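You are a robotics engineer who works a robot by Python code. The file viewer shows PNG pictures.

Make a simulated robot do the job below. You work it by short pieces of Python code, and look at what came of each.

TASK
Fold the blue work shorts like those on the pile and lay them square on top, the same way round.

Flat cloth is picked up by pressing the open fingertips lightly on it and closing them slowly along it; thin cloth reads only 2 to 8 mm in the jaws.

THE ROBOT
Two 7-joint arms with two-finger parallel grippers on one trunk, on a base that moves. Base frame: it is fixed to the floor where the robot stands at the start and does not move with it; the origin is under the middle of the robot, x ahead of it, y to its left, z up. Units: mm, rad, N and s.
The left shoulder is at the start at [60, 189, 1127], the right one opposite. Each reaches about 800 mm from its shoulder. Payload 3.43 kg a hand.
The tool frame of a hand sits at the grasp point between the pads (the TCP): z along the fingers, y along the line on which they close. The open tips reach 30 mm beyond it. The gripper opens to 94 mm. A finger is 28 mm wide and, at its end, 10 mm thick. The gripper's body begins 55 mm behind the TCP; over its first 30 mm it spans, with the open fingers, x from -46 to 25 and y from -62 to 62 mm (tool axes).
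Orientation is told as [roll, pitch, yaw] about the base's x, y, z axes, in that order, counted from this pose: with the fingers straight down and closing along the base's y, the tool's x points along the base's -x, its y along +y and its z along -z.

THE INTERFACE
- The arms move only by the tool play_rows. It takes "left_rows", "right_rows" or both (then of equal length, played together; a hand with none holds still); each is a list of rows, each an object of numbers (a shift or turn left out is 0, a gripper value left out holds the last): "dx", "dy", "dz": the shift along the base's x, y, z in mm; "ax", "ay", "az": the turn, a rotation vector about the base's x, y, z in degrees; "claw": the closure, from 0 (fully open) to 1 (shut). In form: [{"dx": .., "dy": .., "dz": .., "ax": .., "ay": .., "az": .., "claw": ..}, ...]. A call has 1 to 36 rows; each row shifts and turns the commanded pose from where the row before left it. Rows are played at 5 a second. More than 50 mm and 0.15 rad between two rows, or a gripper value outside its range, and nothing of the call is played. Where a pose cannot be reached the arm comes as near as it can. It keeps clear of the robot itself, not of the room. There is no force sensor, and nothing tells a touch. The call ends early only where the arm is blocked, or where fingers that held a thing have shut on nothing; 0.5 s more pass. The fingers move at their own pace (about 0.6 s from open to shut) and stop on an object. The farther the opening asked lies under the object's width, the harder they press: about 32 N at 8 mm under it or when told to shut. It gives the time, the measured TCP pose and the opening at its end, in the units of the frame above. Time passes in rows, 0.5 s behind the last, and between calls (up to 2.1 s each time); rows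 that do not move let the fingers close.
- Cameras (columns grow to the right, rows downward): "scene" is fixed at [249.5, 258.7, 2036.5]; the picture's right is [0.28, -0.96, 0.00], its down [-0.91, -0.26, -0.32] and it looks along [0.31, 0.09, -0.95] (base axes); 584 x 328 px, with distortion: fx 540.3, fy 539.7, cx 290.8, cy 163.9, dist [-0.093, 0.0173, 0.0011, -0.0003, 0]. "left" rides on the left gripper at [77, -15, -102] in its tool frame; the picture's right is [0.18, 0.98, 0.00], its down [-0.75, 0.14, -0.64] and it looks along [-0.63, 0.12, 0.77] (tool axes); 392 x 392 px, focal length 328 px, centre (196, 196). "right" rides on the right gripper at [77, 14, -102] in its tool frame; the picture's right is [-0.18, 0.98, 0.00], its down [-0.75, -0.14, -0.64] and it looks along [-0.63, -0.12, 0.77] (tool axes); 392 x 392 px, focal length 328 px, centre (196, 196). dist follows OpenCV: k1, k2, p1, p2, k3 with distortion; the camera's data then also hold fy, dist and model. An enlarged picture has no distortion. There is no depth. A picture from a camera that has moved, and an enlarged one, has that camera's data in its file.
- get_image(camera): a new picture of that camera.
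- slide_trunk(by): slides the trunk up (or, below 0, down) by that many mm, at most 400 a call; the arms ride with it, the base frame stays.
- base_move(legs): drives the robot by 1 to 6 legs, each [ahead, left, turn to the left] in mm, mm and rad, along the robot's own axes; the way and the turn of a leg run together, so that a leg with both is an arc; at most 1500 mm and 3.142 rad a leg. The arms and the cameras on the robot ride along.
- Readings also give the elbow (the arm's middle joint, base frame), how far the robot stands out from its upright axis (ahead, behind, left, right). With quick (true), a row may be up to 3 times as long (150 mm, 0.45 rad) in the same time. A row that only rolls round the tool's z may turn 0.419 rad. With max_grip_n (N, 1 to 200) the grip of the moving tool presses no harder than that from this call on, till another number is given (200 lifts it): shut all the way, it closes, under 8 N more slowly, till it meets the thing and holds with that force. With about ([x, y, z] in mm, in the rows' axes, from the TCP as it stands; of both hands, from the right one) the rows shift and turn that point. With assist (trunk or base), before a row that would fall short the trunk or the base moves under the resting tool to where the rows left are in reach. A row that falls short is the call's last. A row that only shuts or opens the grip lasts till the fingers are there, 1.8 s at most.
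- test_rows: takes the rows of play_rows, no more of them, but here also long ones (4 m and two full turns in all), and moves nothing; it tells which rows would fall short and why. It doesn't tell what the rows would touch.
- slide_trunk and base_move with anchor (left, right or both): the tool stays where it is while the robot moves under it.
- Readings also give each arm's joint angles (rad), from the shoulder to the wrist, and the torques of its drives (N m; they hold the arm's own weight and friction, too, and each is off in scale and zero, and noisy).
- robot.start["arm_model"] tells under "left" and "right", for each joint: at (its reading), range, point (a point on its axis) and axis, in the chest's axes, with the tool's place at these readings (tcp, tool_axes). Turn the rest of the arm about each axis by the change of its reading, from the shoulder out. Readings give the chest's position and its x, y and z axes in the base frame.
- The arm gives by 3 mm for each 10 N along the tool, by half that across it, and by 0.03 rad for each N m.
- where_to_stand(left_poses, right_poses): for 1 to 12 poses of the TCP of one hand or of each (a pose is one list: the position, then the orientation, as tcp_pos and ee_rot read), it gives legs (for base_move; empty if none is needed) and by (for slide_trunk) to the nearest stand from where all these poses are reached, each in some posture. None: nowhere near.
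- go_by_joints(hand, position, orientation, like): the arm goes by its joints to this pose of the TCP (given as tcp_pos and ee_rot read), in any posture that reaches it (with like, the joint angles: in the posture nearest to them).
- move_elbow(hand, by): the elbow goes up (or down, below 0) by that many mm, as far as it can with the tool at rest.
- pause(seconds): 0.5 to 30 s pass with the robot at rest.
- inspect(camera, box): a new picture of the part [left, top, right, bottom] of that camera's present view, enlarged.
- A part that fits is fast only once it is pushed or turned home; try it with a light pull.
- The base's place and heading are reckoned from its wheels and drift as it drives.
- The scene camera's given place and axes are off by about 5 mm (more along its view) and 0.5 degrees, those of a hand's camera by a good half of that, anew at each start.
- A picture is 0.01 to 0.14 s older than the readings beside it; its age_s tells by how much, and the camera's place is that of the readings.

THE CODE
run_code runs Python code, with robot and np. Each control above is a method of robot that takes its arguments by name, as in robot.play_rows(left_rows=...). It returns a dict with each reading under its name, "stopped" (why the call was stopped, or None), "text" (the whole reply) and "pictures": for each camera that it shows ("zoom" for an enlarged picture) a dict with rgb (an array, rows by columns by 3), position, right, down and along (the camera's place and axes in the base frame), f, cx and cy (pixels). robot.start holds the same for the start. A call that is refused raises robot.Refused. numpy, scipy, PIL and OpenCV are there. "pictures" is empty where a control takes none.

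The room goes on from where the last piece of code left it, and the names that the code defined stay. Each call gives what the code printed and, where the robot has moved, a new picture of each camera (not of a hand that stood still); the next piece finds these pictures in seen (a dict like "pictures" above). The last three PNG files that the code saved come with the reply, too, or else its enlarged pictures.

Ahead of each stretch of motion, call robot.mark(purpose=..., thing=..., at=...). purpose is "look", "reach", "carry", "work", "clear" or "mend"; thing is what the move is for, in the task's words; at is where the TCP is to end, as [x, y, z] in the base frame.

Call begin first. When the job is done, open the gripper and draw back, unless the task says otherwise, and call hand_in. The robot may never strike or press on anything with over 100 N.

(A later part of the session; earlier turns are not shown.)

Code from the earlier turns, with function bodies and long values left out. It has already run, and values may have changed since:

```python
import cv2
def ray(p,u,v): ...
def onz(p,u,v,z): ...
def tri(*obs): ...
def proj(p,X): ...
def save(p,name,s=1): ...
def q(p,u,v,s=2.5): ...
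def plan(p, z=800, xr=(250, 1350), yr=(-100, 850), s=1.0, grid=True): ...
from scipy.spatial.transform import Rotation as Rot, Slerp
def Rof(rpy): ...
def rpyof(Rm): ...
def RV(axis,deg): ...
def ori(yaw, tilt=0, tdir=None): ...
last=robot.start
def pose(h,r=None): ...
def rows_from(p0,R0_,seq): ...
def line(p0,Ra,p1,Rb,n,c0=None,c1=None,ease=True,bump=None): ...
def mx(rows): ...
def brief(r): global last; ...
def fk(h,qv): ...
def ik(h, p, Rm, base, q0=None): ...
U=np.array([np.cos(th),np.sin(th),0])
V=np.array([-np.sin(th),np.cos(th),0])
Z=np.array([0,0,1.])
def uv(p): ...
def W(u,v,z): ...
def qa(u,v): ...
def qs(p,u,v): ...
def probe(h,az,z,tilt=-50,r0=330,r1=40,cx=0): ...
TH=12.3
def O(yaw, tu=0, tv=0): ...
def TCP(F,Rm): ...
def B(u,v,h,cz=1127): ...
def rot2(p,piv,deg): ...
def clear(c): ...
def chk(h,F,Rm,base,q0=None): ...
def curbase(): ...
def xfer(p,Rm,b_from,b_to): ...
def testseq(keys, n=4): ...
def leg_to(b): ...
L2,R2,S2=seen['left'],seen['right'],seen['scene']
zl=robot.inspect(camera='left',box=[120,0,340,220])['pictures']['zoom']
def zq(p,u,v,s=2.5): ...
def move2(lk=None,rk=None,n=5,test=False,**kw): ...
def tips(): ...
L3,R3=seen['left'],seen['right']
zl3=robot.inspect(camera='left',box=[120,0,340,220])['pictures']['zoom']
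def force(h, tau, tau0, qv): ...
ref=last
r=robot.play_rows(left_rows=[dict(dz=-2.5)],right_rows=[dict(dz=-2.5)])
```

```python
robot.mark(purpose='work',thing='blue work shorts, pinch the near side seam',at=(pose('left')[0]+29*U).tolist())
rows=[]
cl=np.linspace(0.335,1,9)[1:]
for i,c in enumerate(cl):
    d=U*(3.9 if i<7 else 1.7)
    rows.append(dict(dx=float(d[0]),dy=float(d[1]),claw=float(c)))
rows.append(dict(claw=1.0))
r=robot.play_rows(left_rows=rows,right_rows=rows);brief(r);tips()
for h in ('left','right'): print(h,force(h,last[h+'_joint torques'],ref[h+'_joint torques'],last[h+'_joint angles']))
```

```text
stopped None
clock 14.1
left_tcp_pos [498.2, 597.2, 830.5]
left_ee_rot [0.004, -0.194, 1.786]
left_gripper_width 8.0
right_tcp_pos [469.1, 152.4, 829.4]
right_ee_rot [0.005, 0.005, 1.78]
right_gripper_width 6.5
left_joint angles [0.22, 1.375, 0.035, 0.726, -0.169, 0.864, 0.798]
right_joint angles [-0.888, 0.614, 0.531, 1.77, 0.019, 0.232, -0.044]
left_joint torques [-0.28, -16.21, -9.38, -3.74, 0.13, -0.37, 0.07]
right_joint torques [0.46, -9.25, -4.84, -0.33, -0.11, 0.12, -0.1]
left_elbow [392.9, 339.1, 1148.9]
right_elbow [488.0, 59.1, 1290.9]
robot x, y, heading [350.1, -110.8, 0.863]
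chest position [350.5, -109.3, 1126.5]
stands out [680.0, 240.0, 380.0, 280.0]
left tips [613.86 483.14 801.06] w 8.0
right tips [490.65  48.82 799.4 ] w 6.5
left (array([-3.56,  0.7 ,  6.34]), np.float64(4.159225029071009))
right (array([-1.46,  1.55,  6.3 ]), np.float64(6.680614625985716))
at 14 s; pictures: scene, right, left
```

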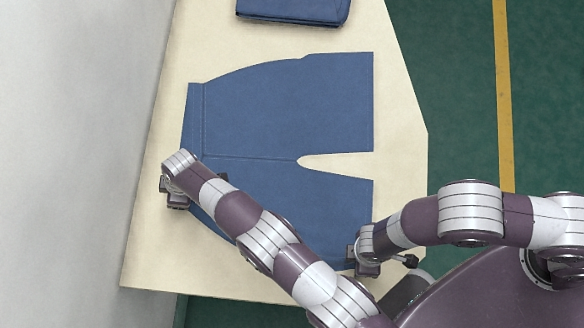

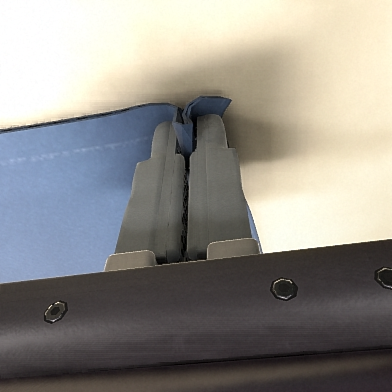

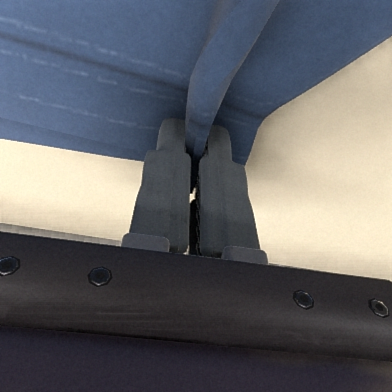

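```python
def scene_zoom(box): return robot.inspect(camera='scene',box=box)['pictures']['zoom']
def planuv(p,z=803,ur=(350,1450),vr=(-120,620),s=1.2,step=50):
    us=np.arange(ur[0],ur[1],1/s);vs=np.arange(vr[1],vr[0],-1/s)
    Vv,Uu=np.meshgrid(vs,us,indexing='ij')
    Pts=Uu.reshape(-1,1)*U+Vv.reshape(-1,1)*V+z*Z
    m=proj(p,Pts).reshape(Uu.shape+(2,)).astype(np.float32)
    m[((Pts-p['position'])@p['along']).reshape(Uu.shape)<=0]=-10
    im=cv2.remap(p['rgb'],m[...,0],m[...,1],cv2.INTER_CUBIC);ov=im.copy()
    for u_ in range(int(np.ceil(ur[0]/step))*step,ur[1],step):
        c=int(round((u_-ur[0])*s));cv2.line(ov,(c,0),(c,im.shape[0]),(255,0,0),1)
    for v_ in range(int(np.ceil(vr[0]/step))*step,vr[1],step):
        c=int(round((vr[1]-v_)*s));cv2.line(ov,(0,c),(im.shape[1],c),(255,0,0),1)
    im=cv2.addWeighted(ov,.25,im,.75,0)
    for u_ in range(int(np.ceil(ur[0]/100))*100,ur[1],100): cv2.putText(im,str(u_),(int((u_-ur[0])*s)+2,12),0,.45,(255,0,0),1)
    for v_ in range(int(np.ceil(vr[0]/100))*100,vr[1],100): cv2.putText(im,str(v_),(2,int((vr[1]-v_)*s)-2),0,.45,(255,0,0),1)
    return im
lk=((646,486,868),O(79,0,20));rk=((550,58,925),O(79,0,6))
t=move2(lk,rk,n=7,test=True);print(t)
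if 'short' not in t:
    robot.mark(purpose='work',thing='blue work shorts, fold the near leg onto the far leg',at=TCP(*lk).tolist())
    args={}
    for h,k,bp in (('left',lk,[-4,0,4]),('right',rk,[-8,0,6])):
        p0,Ra=pose(h);p0=p0-2*Z
        args[h+'_rows']=rows_from(p0,Ra,line(p0,Ra,TCP(*k),k[1],7,bump=W(*bp)))
    r=robot.play_rows(**args);brief(r);tips()
    save(planuv(robot.get_image(camera='scene')['pictures']['scene']),'za.png')
```

```text
every row is in reach
stopped None
clock 16.0
left_tcp_pos [530.5, 603.1, 895.3]
left_ee_rot [0.068, -0.346, 1.586]
left_gripper_width 7.3
right_tcp_pos [526.8, 170.2, 953.8]
right_ee_rot [0.018, -0.108, 1.593]
right_gripper_width 5.2
left_joint angles [0.141, 1.208, 0.065, 0.829, -0.339, 0.812, 0.796]
right_joint angles [-0.714, 0.276, 0.426, 1.937, 0.045, 0.396, -0.052]
left_joint torques [1.02, -19.24, -11.98, -5.33, -0.36, -0.48, -0.03]
right_joint torques [-0.54, -9.04, -6.82, -2.17, -0.09, 0.04, 0.02]
left_elbow [411.0, 320.0, 1197.0]
right_elbow [532.0, -15.0, 1379.0]
robot x, y, heading [350.1, -110.8, 0.863]
chest position [351.6, -108.4, 1126.2]
stands out [700.0, 240.0, 360.0, 280.0]
left tips [646.81 486.6  867.14] w 7.3
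right tips [551.05  57.35 923.98] w 5.2
at 16 s; pictures: scene, right, left, za.png
```

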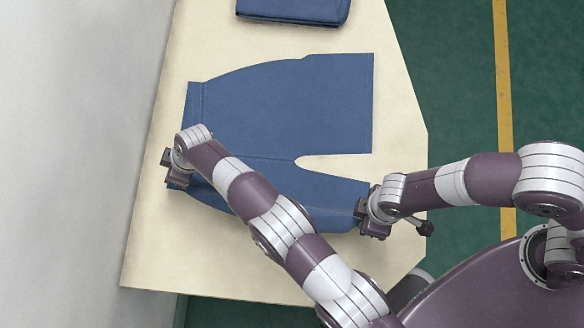

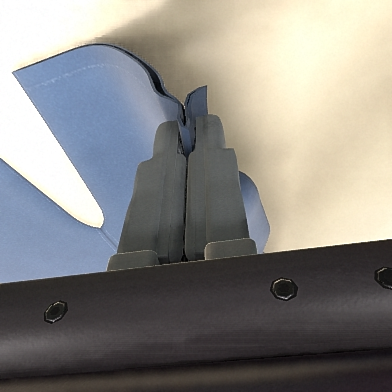

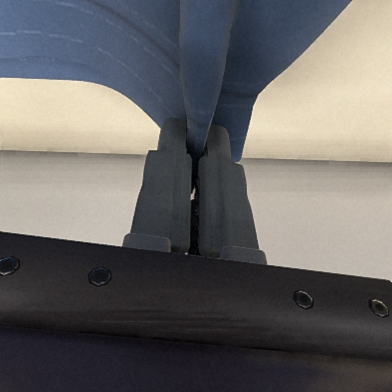

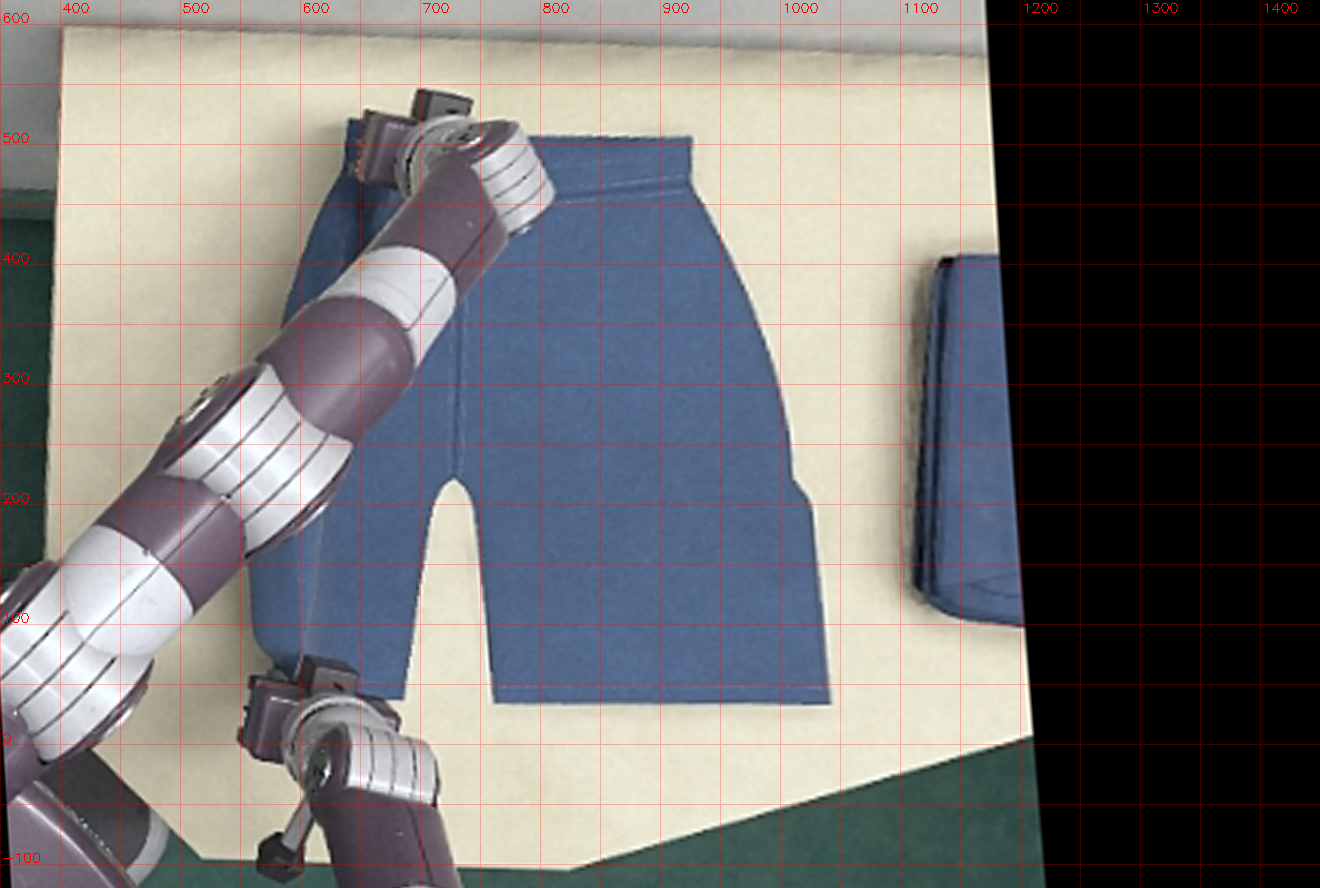

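```python
cb=curbase();c1=uv(np.array([cb[0],cb[1],0]))[:2];h1=np.degrees(cb[2])-TH
piv=np.array([729.,862.]);ANG=26.3
c2=rot2(c1,piv,ANG);b2=B(*c2,h1+ANG,cb[3])
print(c1,h1,c2,rot2((647,487),piv,ANG),rot2((551,57),piv,ANG),min(clear(rot2(c1,piv,t)) for t in np.linspace(0,ANG,27)),leg_to(b2))
robot.mark(purpose='work',thing='blue work shorts, fold the near leg onto the far leg',at=xfer(*pose('left'),cb,b2)[0].tolist())
r=robot.base_move(legs=[leg_to(b2)]);brief(r);tips()
save(planuv(robot.get_image(camera='scene')['pictures']['scene']),'za.png')
```

```text
[ 318.46 -182.84] 37.14625771979004 [ 823.89 -256.58] [821.64 489.49] [926.1   61.46] 142.42384021174303 [268.49642135796074, -439.81967976147024, 0.45902159327450853]
stopped None
clock 19.4
left_tcp_pos [692.6, 644.6, 895.4]
left_ee_rot [0.066, -0.342, 2.039]
left_gripper_width 5.7
right_tcp_pos [882.2, 254.7, 953.9]
right_ee_rot [0.016, -0.107, 2.054]
right_gripper_width 5.2
left_joint angles [0.143, 1.208, 0.065, 0.831, -0.333, 0.81, 0.782]
right_joint angles [-0.716, 0.274, 0.426, 1.937, 0.044, 0.394, -0.051]
left_joint torques [0.47, -18.91, -12.01, -5.73, -0.27, -0.33, -0.03]
right_joint torques [0.28, -8.98, -6.85, -2.05, -0.04, 0.08, -0.15]
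left_elbow [712.0, 337.9, 1196.8]
right_elbow [969.9, 91.0, 1379.0]
robot x, y, heading [852.7, -74.5, 1.328]
chest position [849.0, -72.1, 1126.7]
stands out [700.0, 260.0, 360.0, 280.0]
left tips [809.59 491.48 867.2 ] w 5.7
right tips [914.9   63.88 924.08] w 5.2
at 19 s; pictures: scene, right, left, za.png
```

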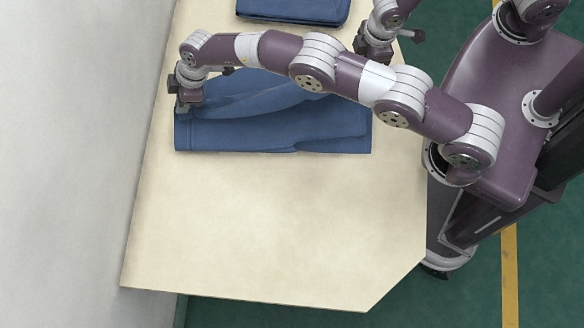

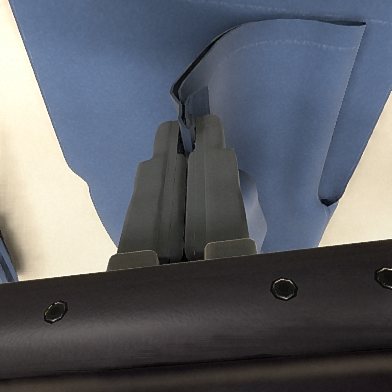

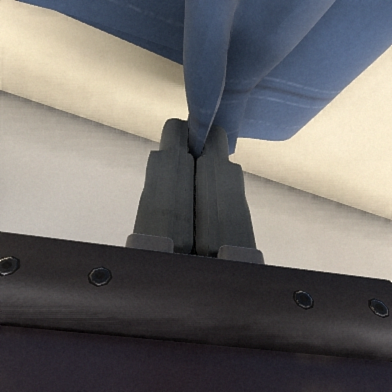

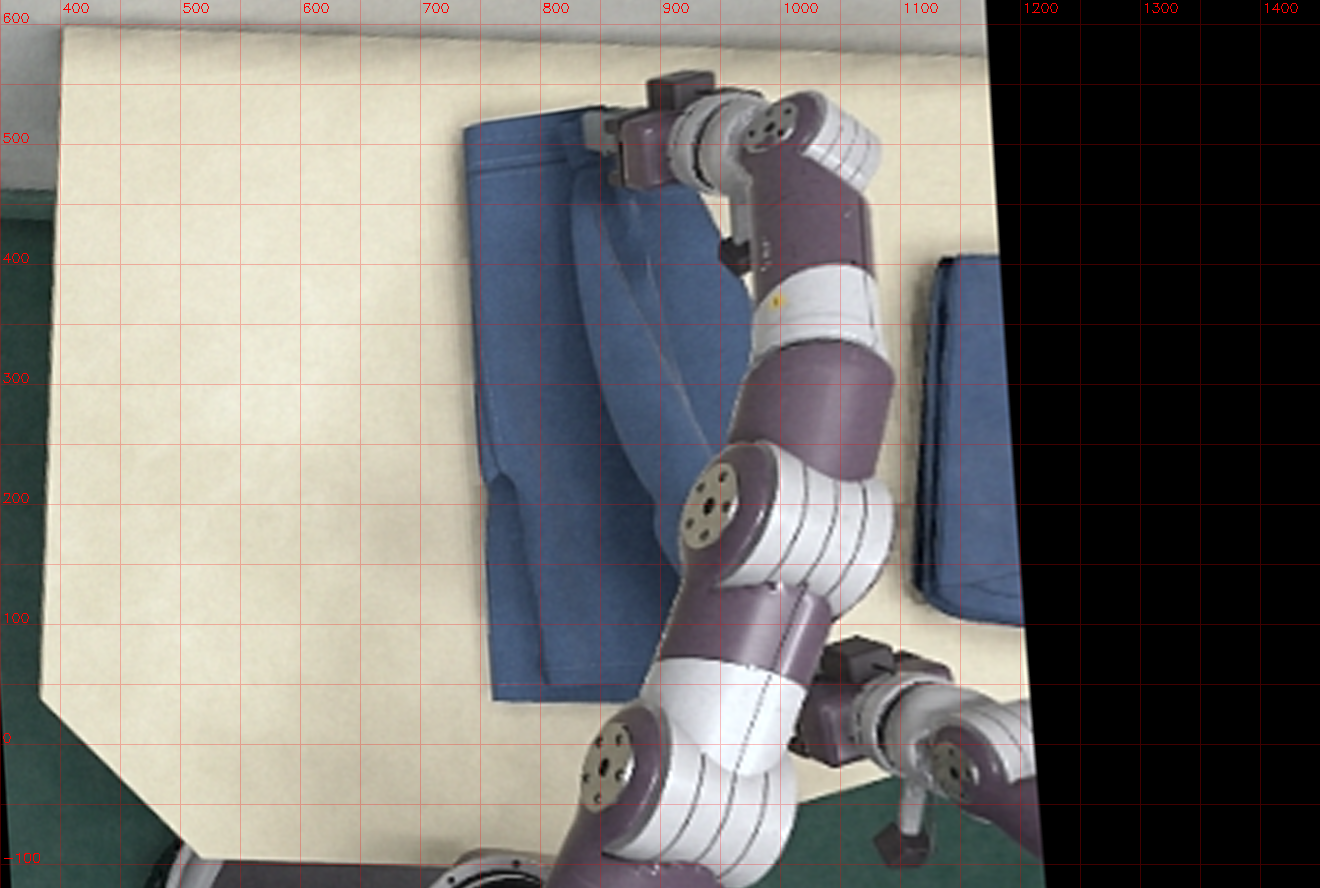

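```python
L4,R4=seen['left'],seen['right']
zs=scene_zoom([160,30,390,160]);save(zs,'za.png',2.5)
save(np.hstack([cv2.resize(L4['rgb'],None,fx=2,fy=2,interpolation=cv2.INTER_CUBIC),cv2.resize(R4['rgb'],None,fx=2,fy=2,interpolation=cv2.INTER_CUBIC)]),'zb.png')
save(np.hstack([planuv(R4,803,(700,1150),(-20,560),1.4),planuv(L4,803,(600,1050),(40,620),1.4)]),'zc.png')
```

```text
at 19 s; pictures: za.png, zb.png, zc.png
```

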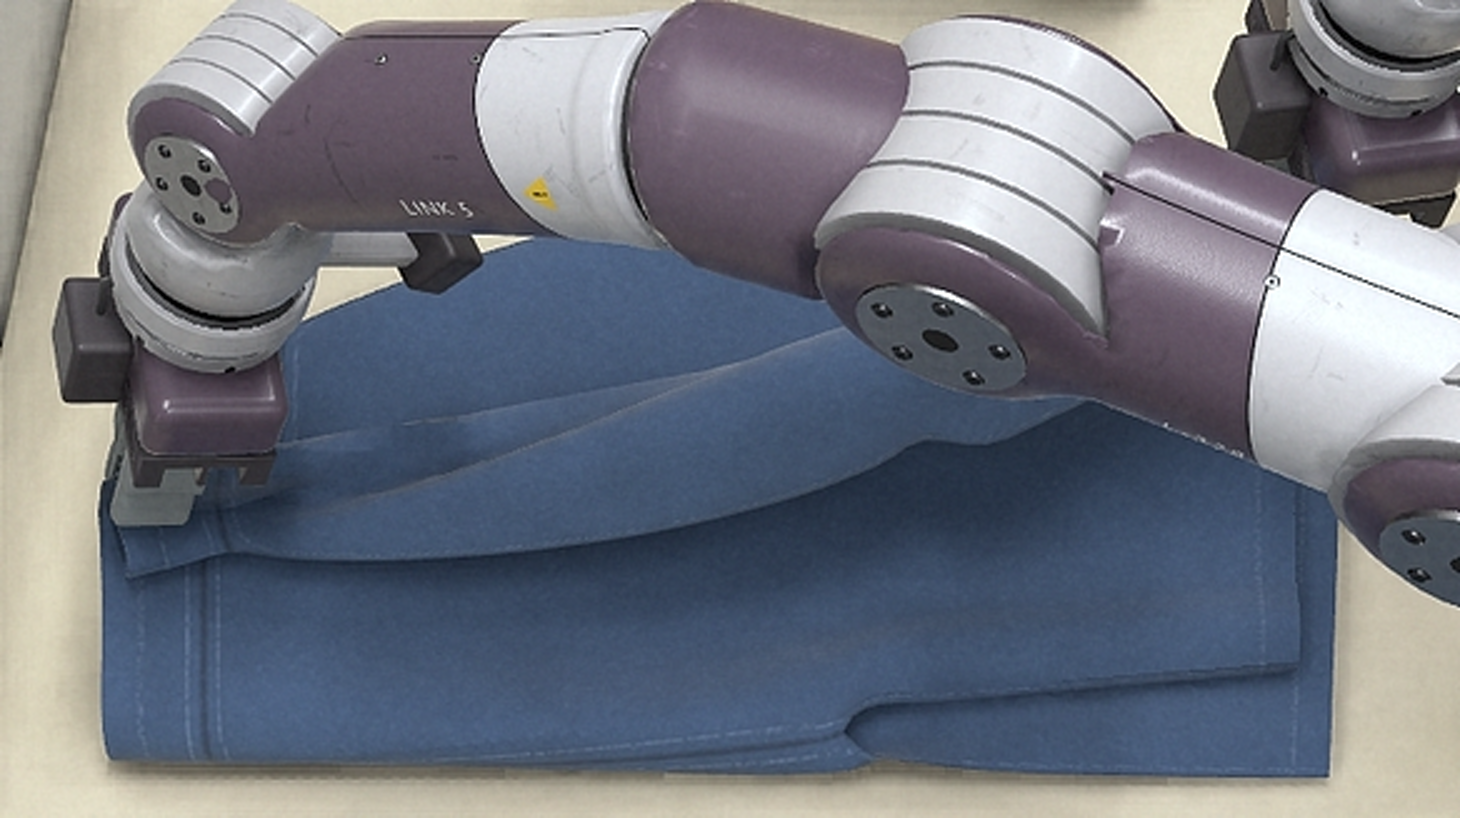

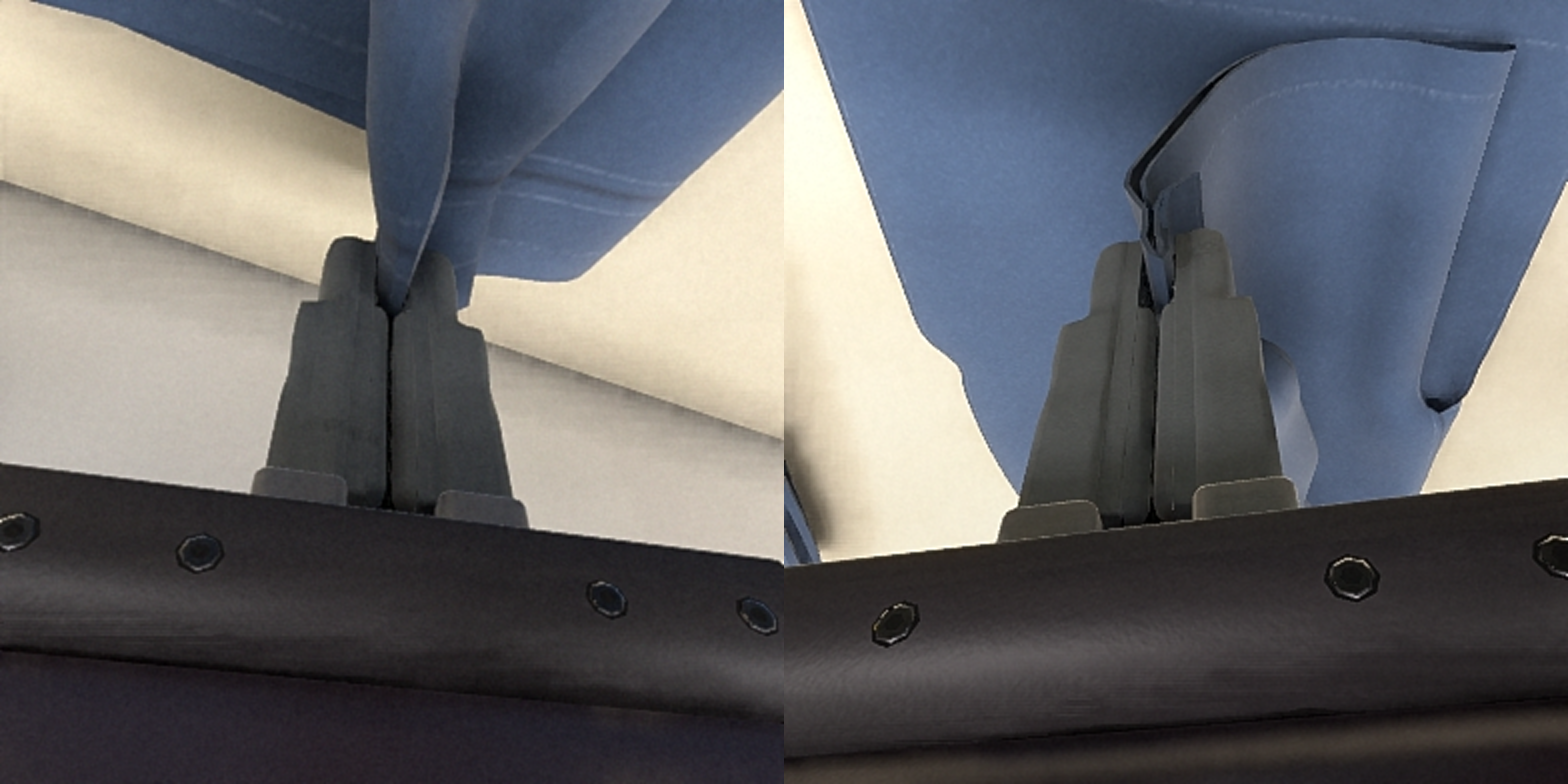

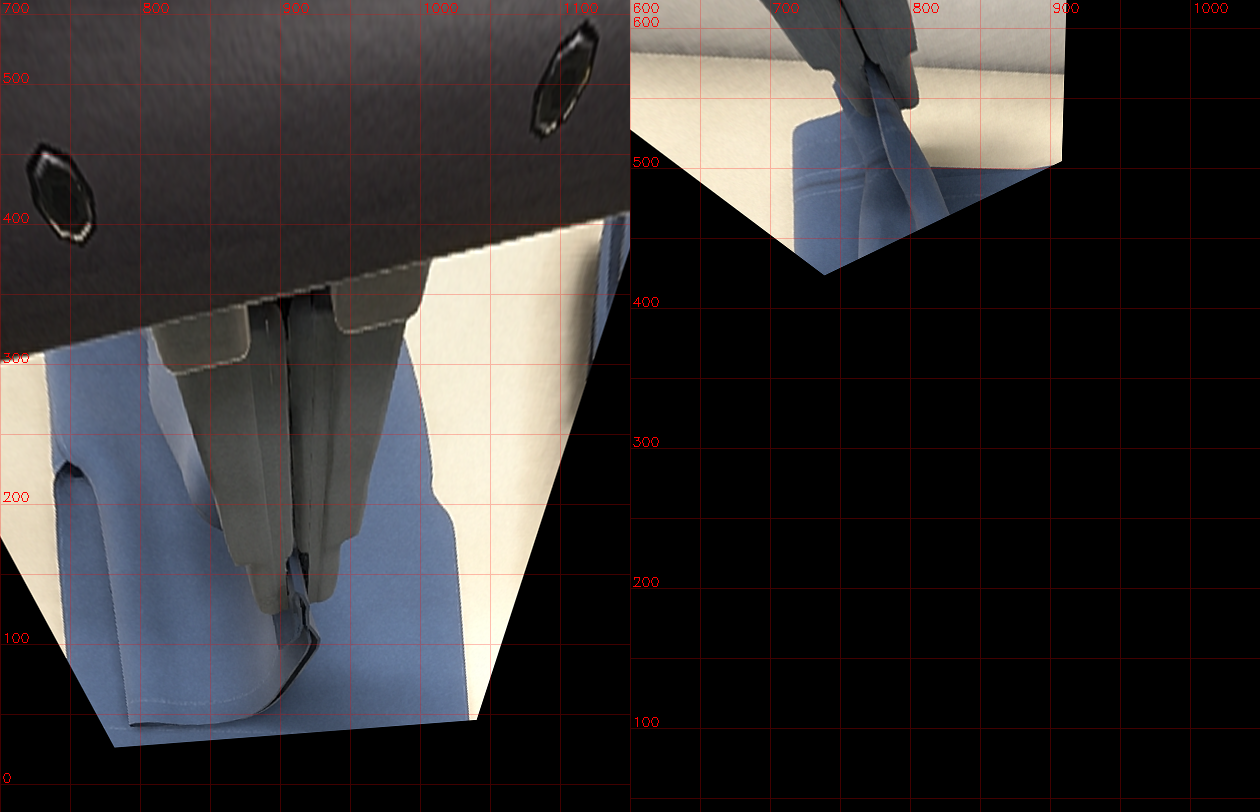

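```python
for lk,rk in [(((775,482,892),O(97,-6,24)),((790,52,1000),O(92,-28,12))),(((775,482,892),O(97,-6,24)),((805,52,990),O(92,-28,10))),(((775,482,892),O(97,-6,24)),((780,52,1005),O(92,-35,15)))]:
    print(move2(lk,rk,n=6,test=True))
    a_=chk('left',*lk,curbase());b_=chk('right',*rk,curbase());print(a_[0],round(a_[1],1),b_[0],round(b_[1],1),uv(b_[2][5]),uv(a_[2][2]),uv(a_[2][3]))
```

```text
every row is in reach
[ 0.22  0.91  0.32  1.01 -0.37  0.55  0.64] 0.0 [-0.83 -0.15  0.88  1.67  0.82  0.52 -0.34] 0.0 [ 898.42    8.63 1203.94] [ 704.77    2.98 1224.9 ] [ 742.65  159.63 1246.07]
every row is in reach
[ 0.22  0.91  0.32  1.01 -0.37  0.55  0.64] 0.0 [-0.78 -0.12  0.88  1.68  0.84  0.55 -0.41] 0.0 [ 914.     15.83 1195.03] [ 704.77    2.98 1224.9 ] [ 742.65  159.63 1246.07]
every row is in reach
[ 0.22  0.91  0.32  1.01 -0.37  0.55  0.64] 0.0 [-0.8  -0.29  1.1   1.57  1.03  0.56 -0.53] 0.0 [ 911.64    1.6  1193.04] [ 704.77    2.98 1224.9 ] [ 742.65  159.63 1246.07]
at 19 s; pictures: scene
```

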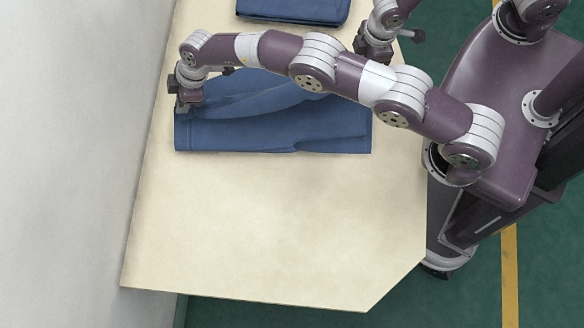

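```python
lk,rk=((775,481,890),O(97,-6,24)),((795,52,992),O(92,-26,10))
robot.mark(purpose='mend',thing='blue work shorts, top leg slid too far',at=TCP(*rk).tolist())
r=move2(lk,rk,n=7);tips()
L5,R5=[robot.get_image(camera=c_)['pictures'][c_] for c_ in ('left','right')]
zs=scene_zoom([160,30,390,160]);save(zs,'za.png',2.5)
save(np.hstack([cv2.resize(L5['rgb'],None,fx=2,fy=2,interpolation=cv2.INTER_CUBIC),cv2.resize(R5['rgb'],None,fx=2,fy=2,interpolation=cv2.INTER_CUBIC)]),'zb.png')
save(np.hstack([planuv(R5,803,(650,1100),(-20,560),1.4),planuv(zs,803,(650,1100),(-20,560),1.4)]),'zc.png')
```

```text
stopped None
clock 22.0
left_tcp_pos [661.3, 623.6, 917.2]
left_ee_rot [0.052, -0.422, 1.903]
left_gripper_width 5.7
right_tcp_pos [780.2, 217.4, 1018.3]
right_ee_rot [0.447, -0.169, 1.784]
right_gripper_width 5.1
left_joint angles [0.208, 0.946, 0.202, 1.122, -0.403, 0.525, 0.691]
right_joint angles [-0.824, 0.073, 0.515, 1.916, 0.878, 0.469, -0.433]
left_joint torques [0.74, -18.38, -11.25, -4.83, -0.3, -0.58, 0.05]
right_joint torques [-0.37, -7.95, -6.88, -2.57, 0.2, 0.35, -0.04]
left_elbow [692.0, 317.0, 1252.8]
right_elbow [978.1, 45.9, 1398.0]
robot x, y, heading [852.8, -74.5, 1.328]
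chest position [850.1, -72.4, 1126.6]
stands out [660.0, 260.0, 390.0, 280.0]
left tips [775.98 480.41 889.87] w 5.7
right tips [795.64  50.77 991.63] w 5.1
at 22 s; pictures: scene, right, left, za.png, zb.png, zc.png
```

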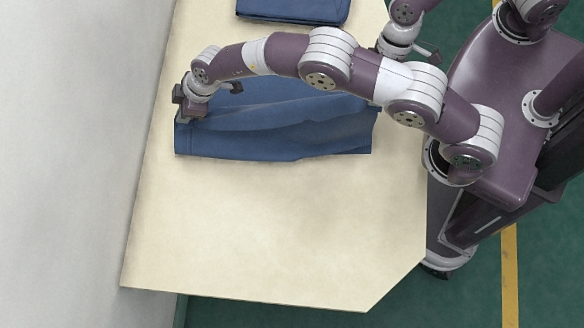

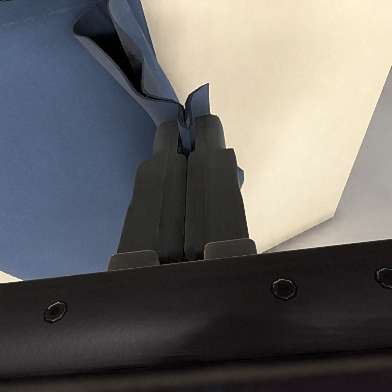

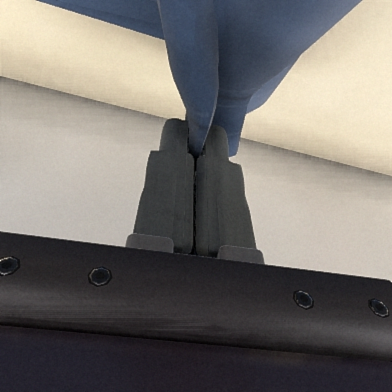

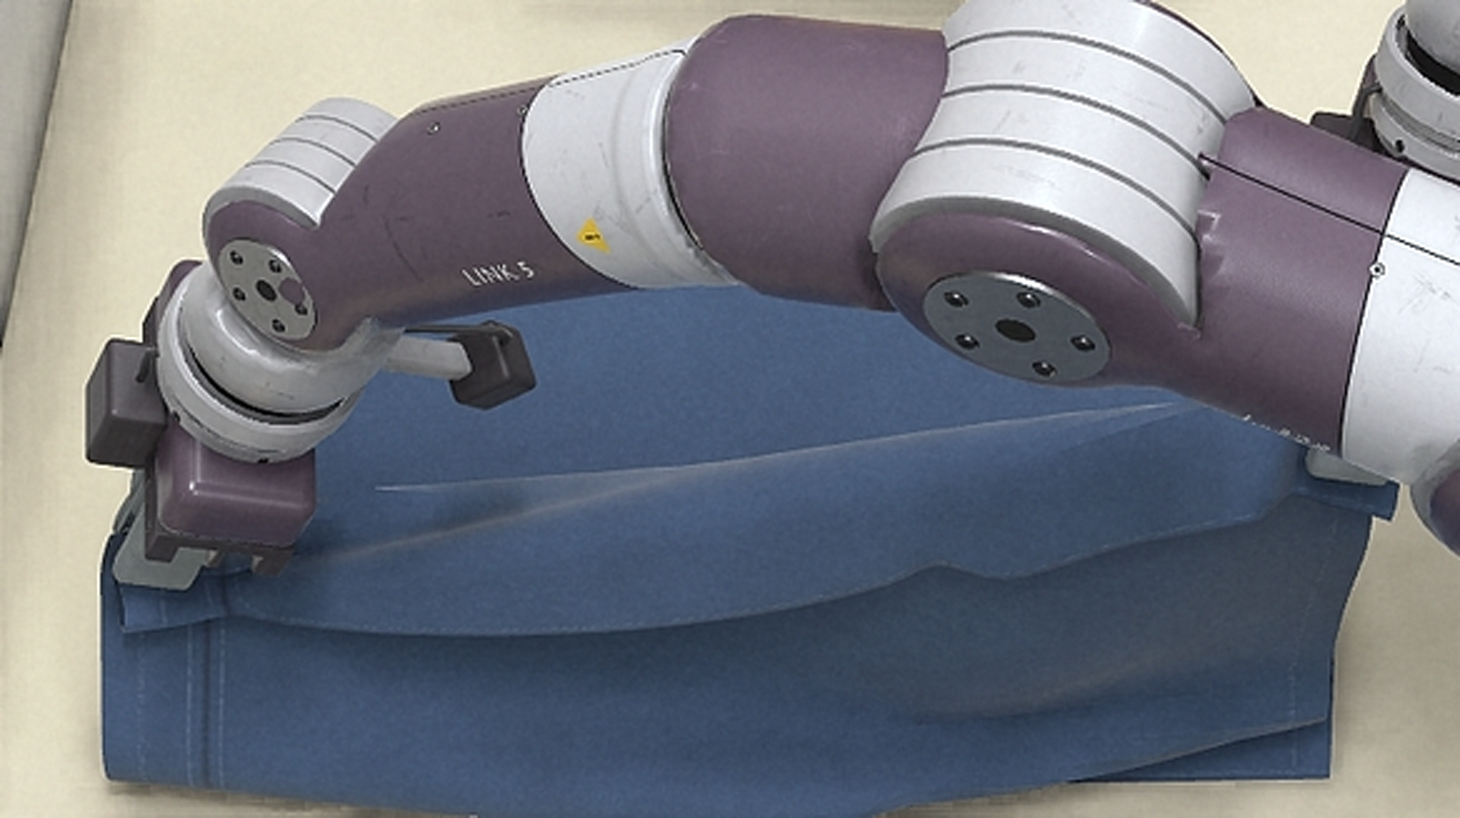

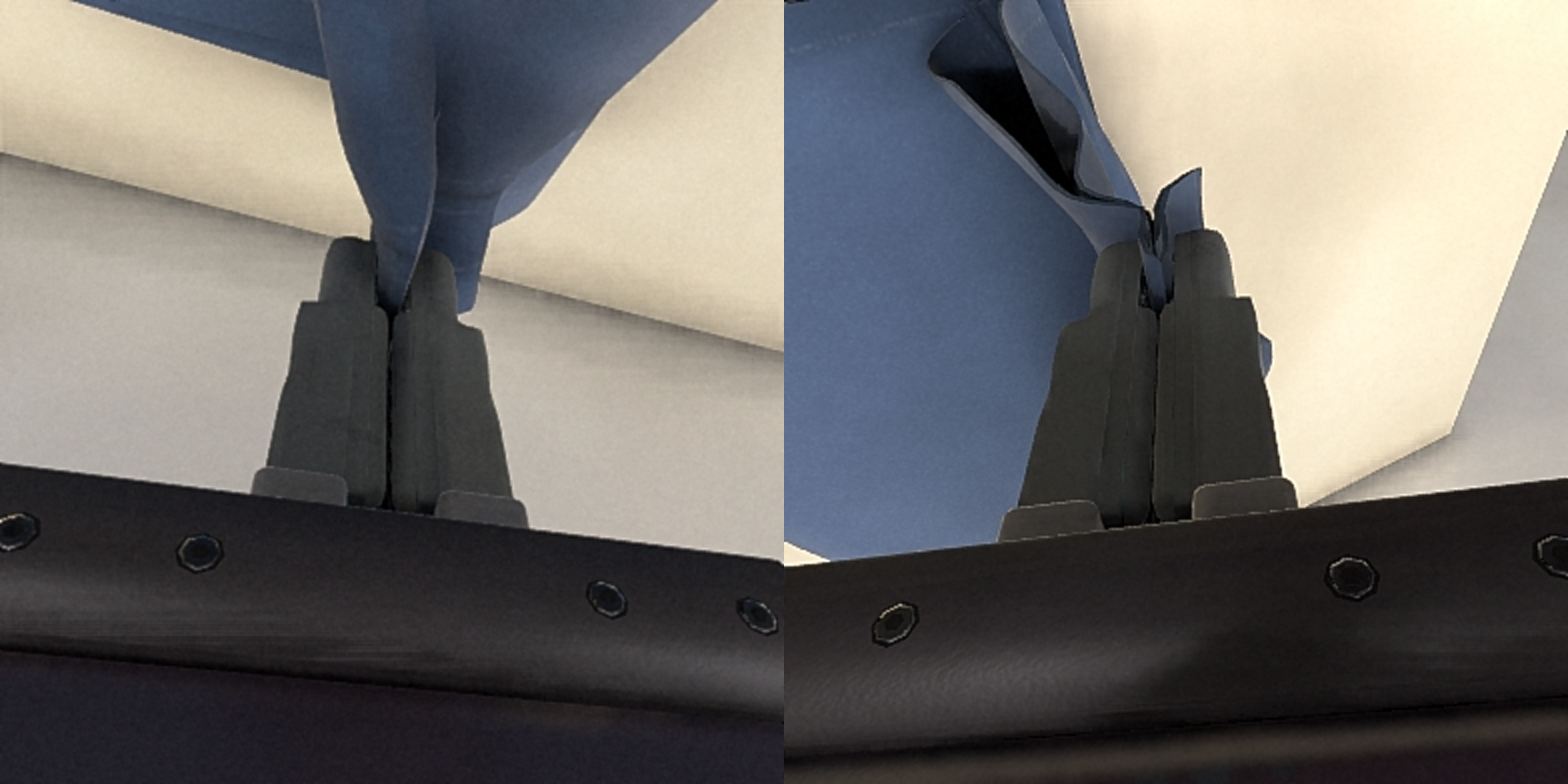

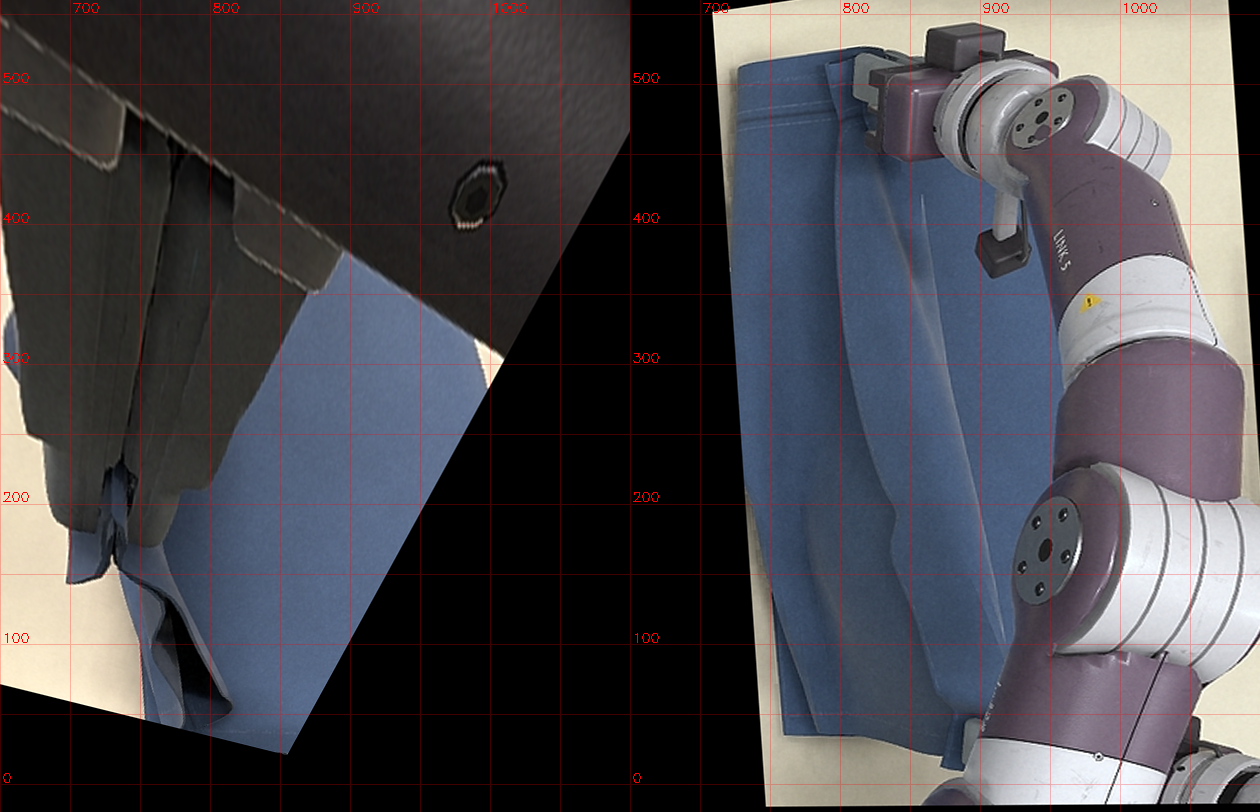

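```python
from scipy.interpolate import PchipInterpolator
def spline(h,keys,ts,n,claws=None,p0=None):
    P_,Ra=pose(h)
    if p0 is not None: P_=p0
    F=[P_+30*Ra[:,2]]+[W(*k[0]) for k in keys];Rs=[Ra]+[k[1] for k in keys]
    ts=np.r_[0,ts].astype(float);f=PchipInterpolator(ts,np.array(F));sl=Slerp(ts,Rot.from_matrix(Rs));seq=[]
    for i in range(1,n+1):
        t=i/n;s=(0.6*t+0.4*(3*t*t-2*t**3))*ts[-1];s=min(s,ts[-1])
        Rm=sl(s).as_matrix();c=None if claws is None else float(np.interp(s,ts,claws))
        seq.append((f(s)-30*Rm[:,2],Rm,c))
    return rows_from(P_,Ra,seq)
def play(lr=None,rr=None,test=True,**kw):
    a_={}
    if lr: a_['left_rows']=lr
    if rr: a_['right_rows']=rr
    print([np.round(mx(v_),2) for v_ in a_.values()])
    if test:
        t=robot.test_rows(**a_)['text']
        if 'short' in t: print(t);return None
    r=robot.play_rows(**a_,**kw);brief(r);tips();return r
def views(box=[160,30,390,170],ur=(650,1100),vr=(-20,560),z=805,cam='right'):
    global Lc,Rc,zs
    Lc,Rc=[robot.get_image(camera=c_)['pictures'][c_] for c_ in ('left','right')]
    zs=scene_zoom(box);save(zs,'za.png',2.5)
    save(np.hstack([cv2.resize(Lc['rgb'],None,fx=2,fy=2,interpolation=cv2.INTER_CUBIC),cv2.resize(Rc['rgb'],None,fx=2,fy=2,interpolation=cv2.INTER_CUBIC)]),'zb.png')
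    save(np.hstack([planuv(Rc if cam=='right' else Lc,z,ur,vr,1.4),planuv(zs,z,ur,vr,1.4)]),'zc.png')
lks=[((778,480,882),O(96,-7,24)),((790,480,870),O(95,-9,24)),((803,479,856),O(93,-11,24)),((818,479,840),O(92,-13,24))]
rks=[((786,50,975),O(92,-26,9)),((822,49,944),O(92,-25,7)),((868,49,903),O(91,-25,4)),((915,49,858),O(90,-25,2))]
robot.mark(purpose='work',thing='blue work shorts, lay the near leg on the far leg',at=TCP(*rks[-1]).tolist())
r=play(spline('left',lks,[.7,1.7,2.8,4],12),spline('right',rks,[.7,1.7,2.8,4],12))
views()
```

```text
[array([7.54, 0.02]), array([22.7 ,  0.02])]
stopped None
clock 25.6
left_tcp_pos [705.7, 632.0, 866.3]
left_ee_rot [0.208, -0.419, 1.772]
left_gripper_width 5.7
right_tcp_pos [896.2, 244.5, 885.3]
right_ee_rot [0.44, -0.036, 1.775]
right_gripper_width 5.1
left_joint angles [0.089, 1.133, 0.19, 0.948, -0.599, 0.63, 0.846]
right_joint angles [-0.447, 0.283, 0.838, 1.696, 1.031, 0.518, -0.967]
left_joint torques [0.68, -19.28, -11.0, -4.64, -0.43, -0.33, -0.06]
right_joint torques [-0.6, -10.13, -6.93, -1.19, 0.12, 0.35, 0.02]
left_elbow [729.1, 331.9, 1199.1]
right_elbow [1007.1, 137.2, 1317.0]
robot x, y, heading [852.8, -74.5, 1.328]
chest position [850.6, -72.1, 1126.4]
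stands out [680.0, 260.0, 340.0, 280.0]
left tips [818.1  479.18 839.49] w 5.7
right tips [914.95  49.08 858.18] w 5.1
at 26 s; pictures: scene, right, left, za.png, zb.png, zc.png
```

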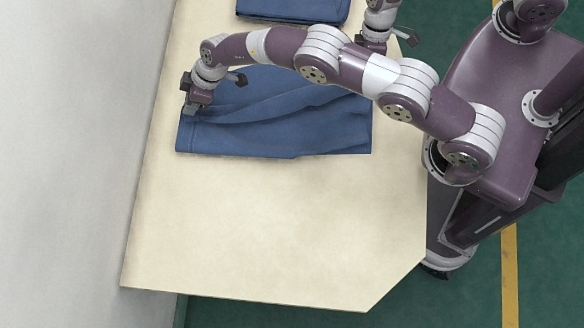

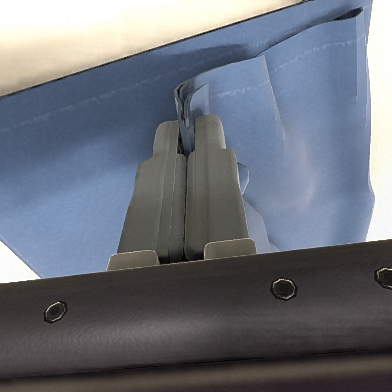

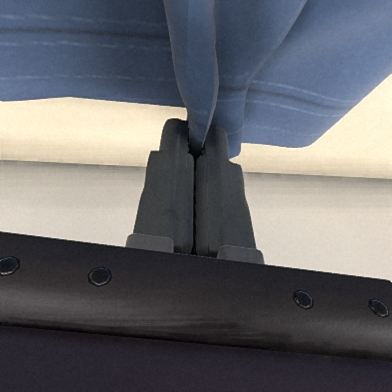

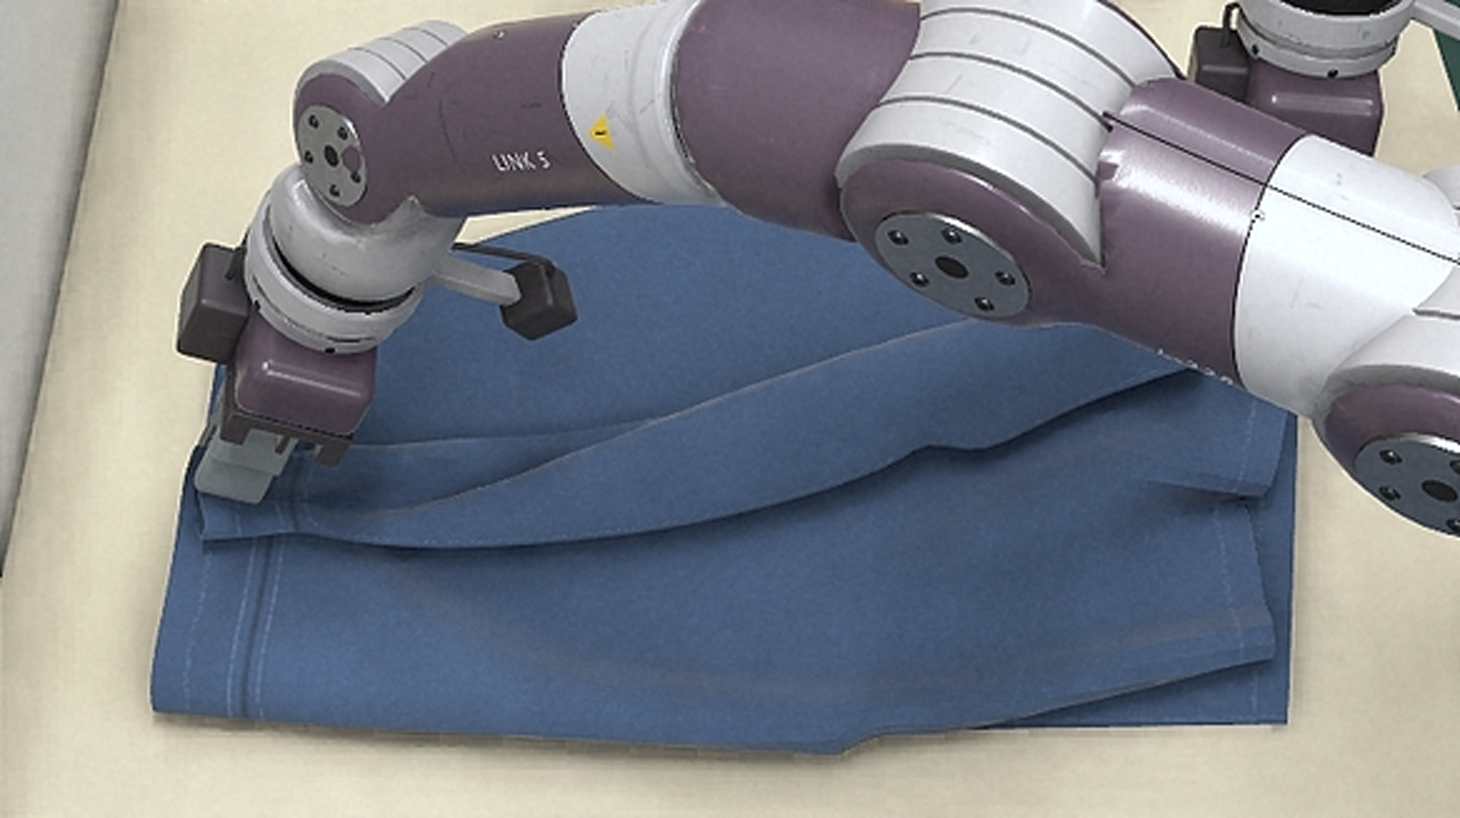

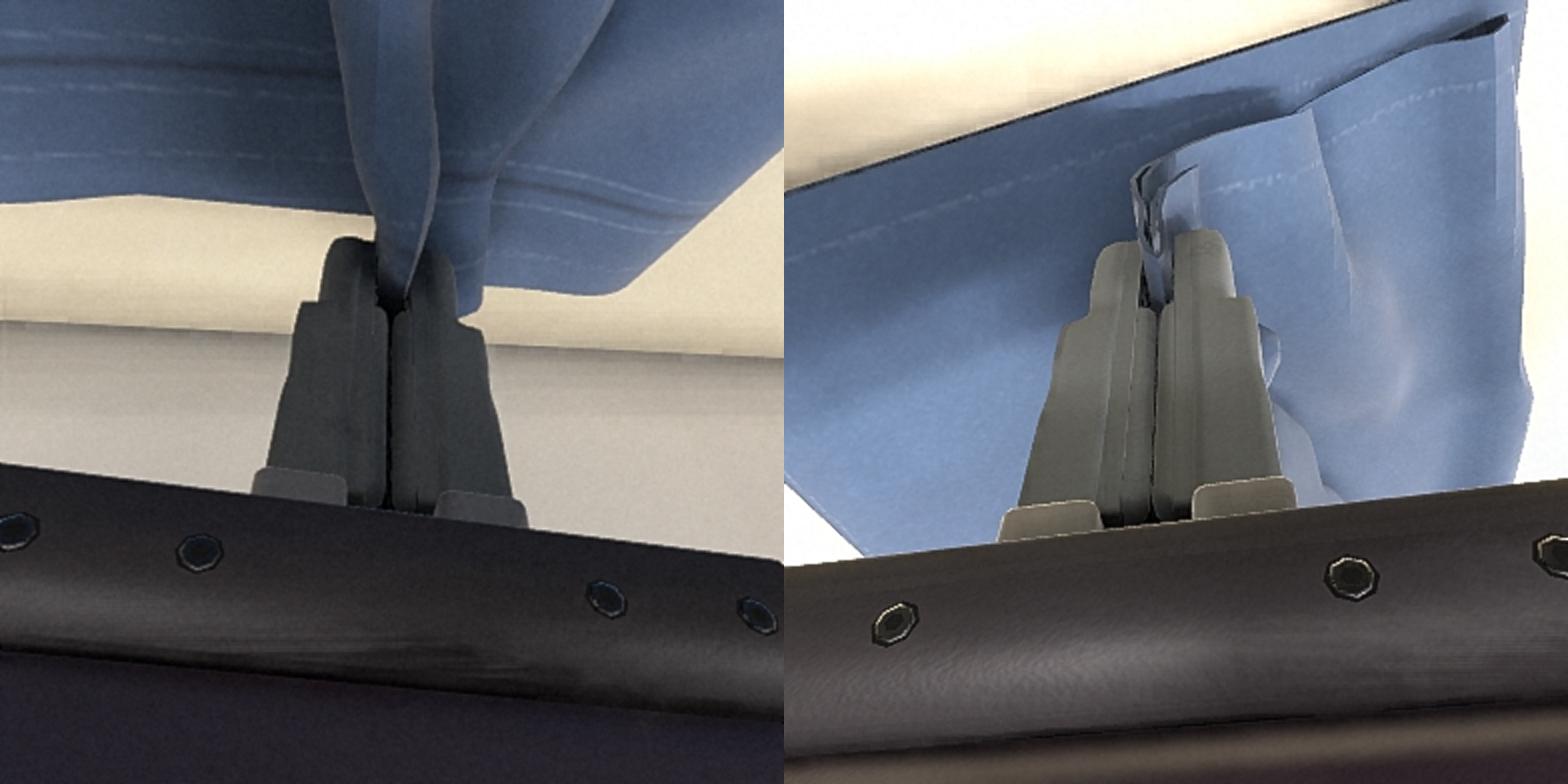

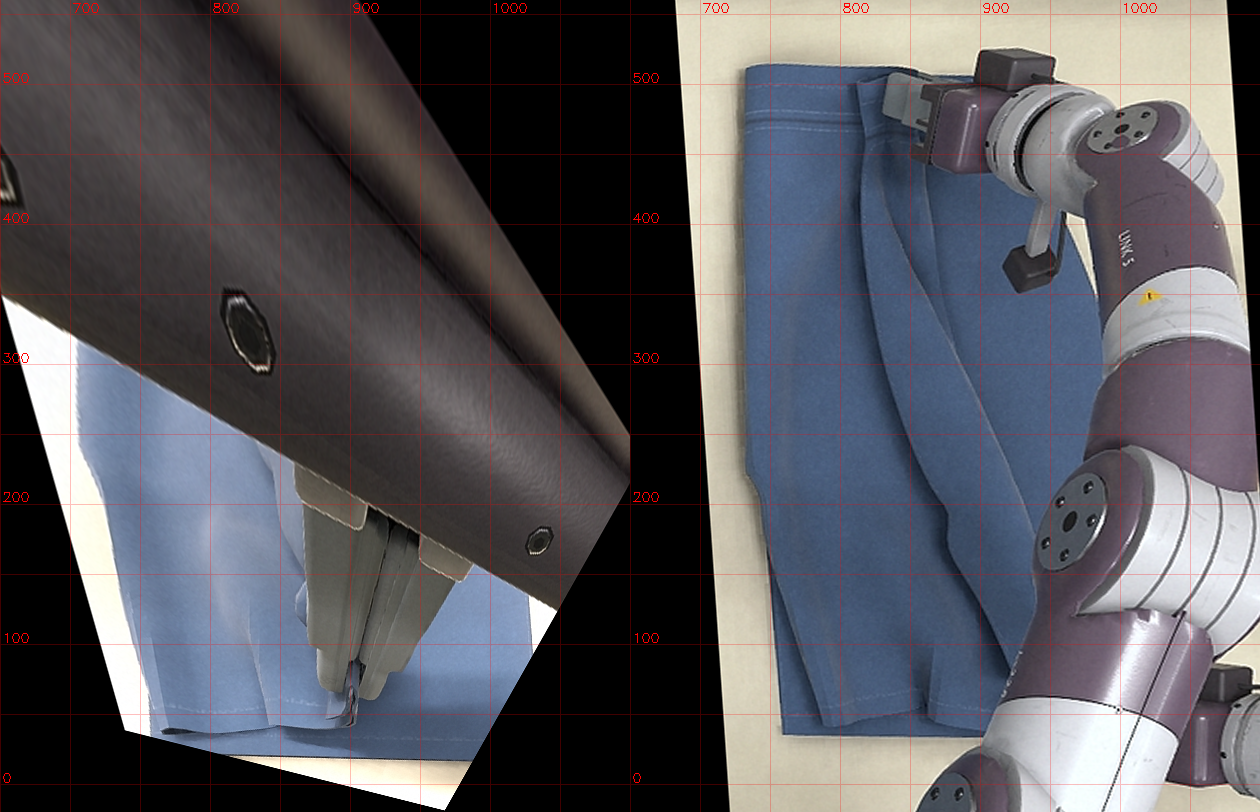

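```python
lks=[((829,476,828),O(91,-14,24)),((838,474,818),O(90,-15,24))]
rks=[((944,43,834),O(90,-25,1)),((966,39,817),O(90,-25,0))]
robot.mark(purpose='work',thing='blue work shorts, lay the near leg on the far leg',at=TCP(*rks[-1]).tolist())
r=play(spline('left',lks,[1,2],5),spline('right',rks,[1,2],5))
views()
```

```text
[array([7.26, 0.01]), array([16.56,  0.01])]
stopped None
clock 27.7
left_tcp_pos [727.1, 631.5, 845.1]
left_ee_rot [0.262, -0.407, 1.733]
left_gripper_width 5.7
right_tcp_pos [948.7, 246.5, 844.0]
right_ee_rot [0.438, -0.007, 1.782]
right_gripper_width 5.1
left_joint angles [0.038, 1.227, 0.168, 0.864, -0.634, 0.693, 0.876]
right_joint angles [-0.286, 0.396, 0.892, 1.607, 0.977, 0.531, -1.093]
left_joint torques [0.98, -19.19, -11.16, -4.9, -0.52, -0.26, -0.12]
right_joint torques [-0.43, -9.28, -6.0, -0.34, -0.22, 0.45, 0.02]
left_elbow [744.9, 334.0, 1174.0]
right_elbow [1039.1, 160.8, 1285.0]
robot x, y, heading [852.7, -74.5, 1.328]
chest position [850.7, -72.1, 1126.4]
stands out [690.0, 260.0, 320.0, 270.0]
left tips [837.78 473.97 818.49] w 5.7
right tips [966.71  38.97 816.83] w 5.1
at 28 s; pictures: scene, right, left, za.png, zb.png, zc.png
```

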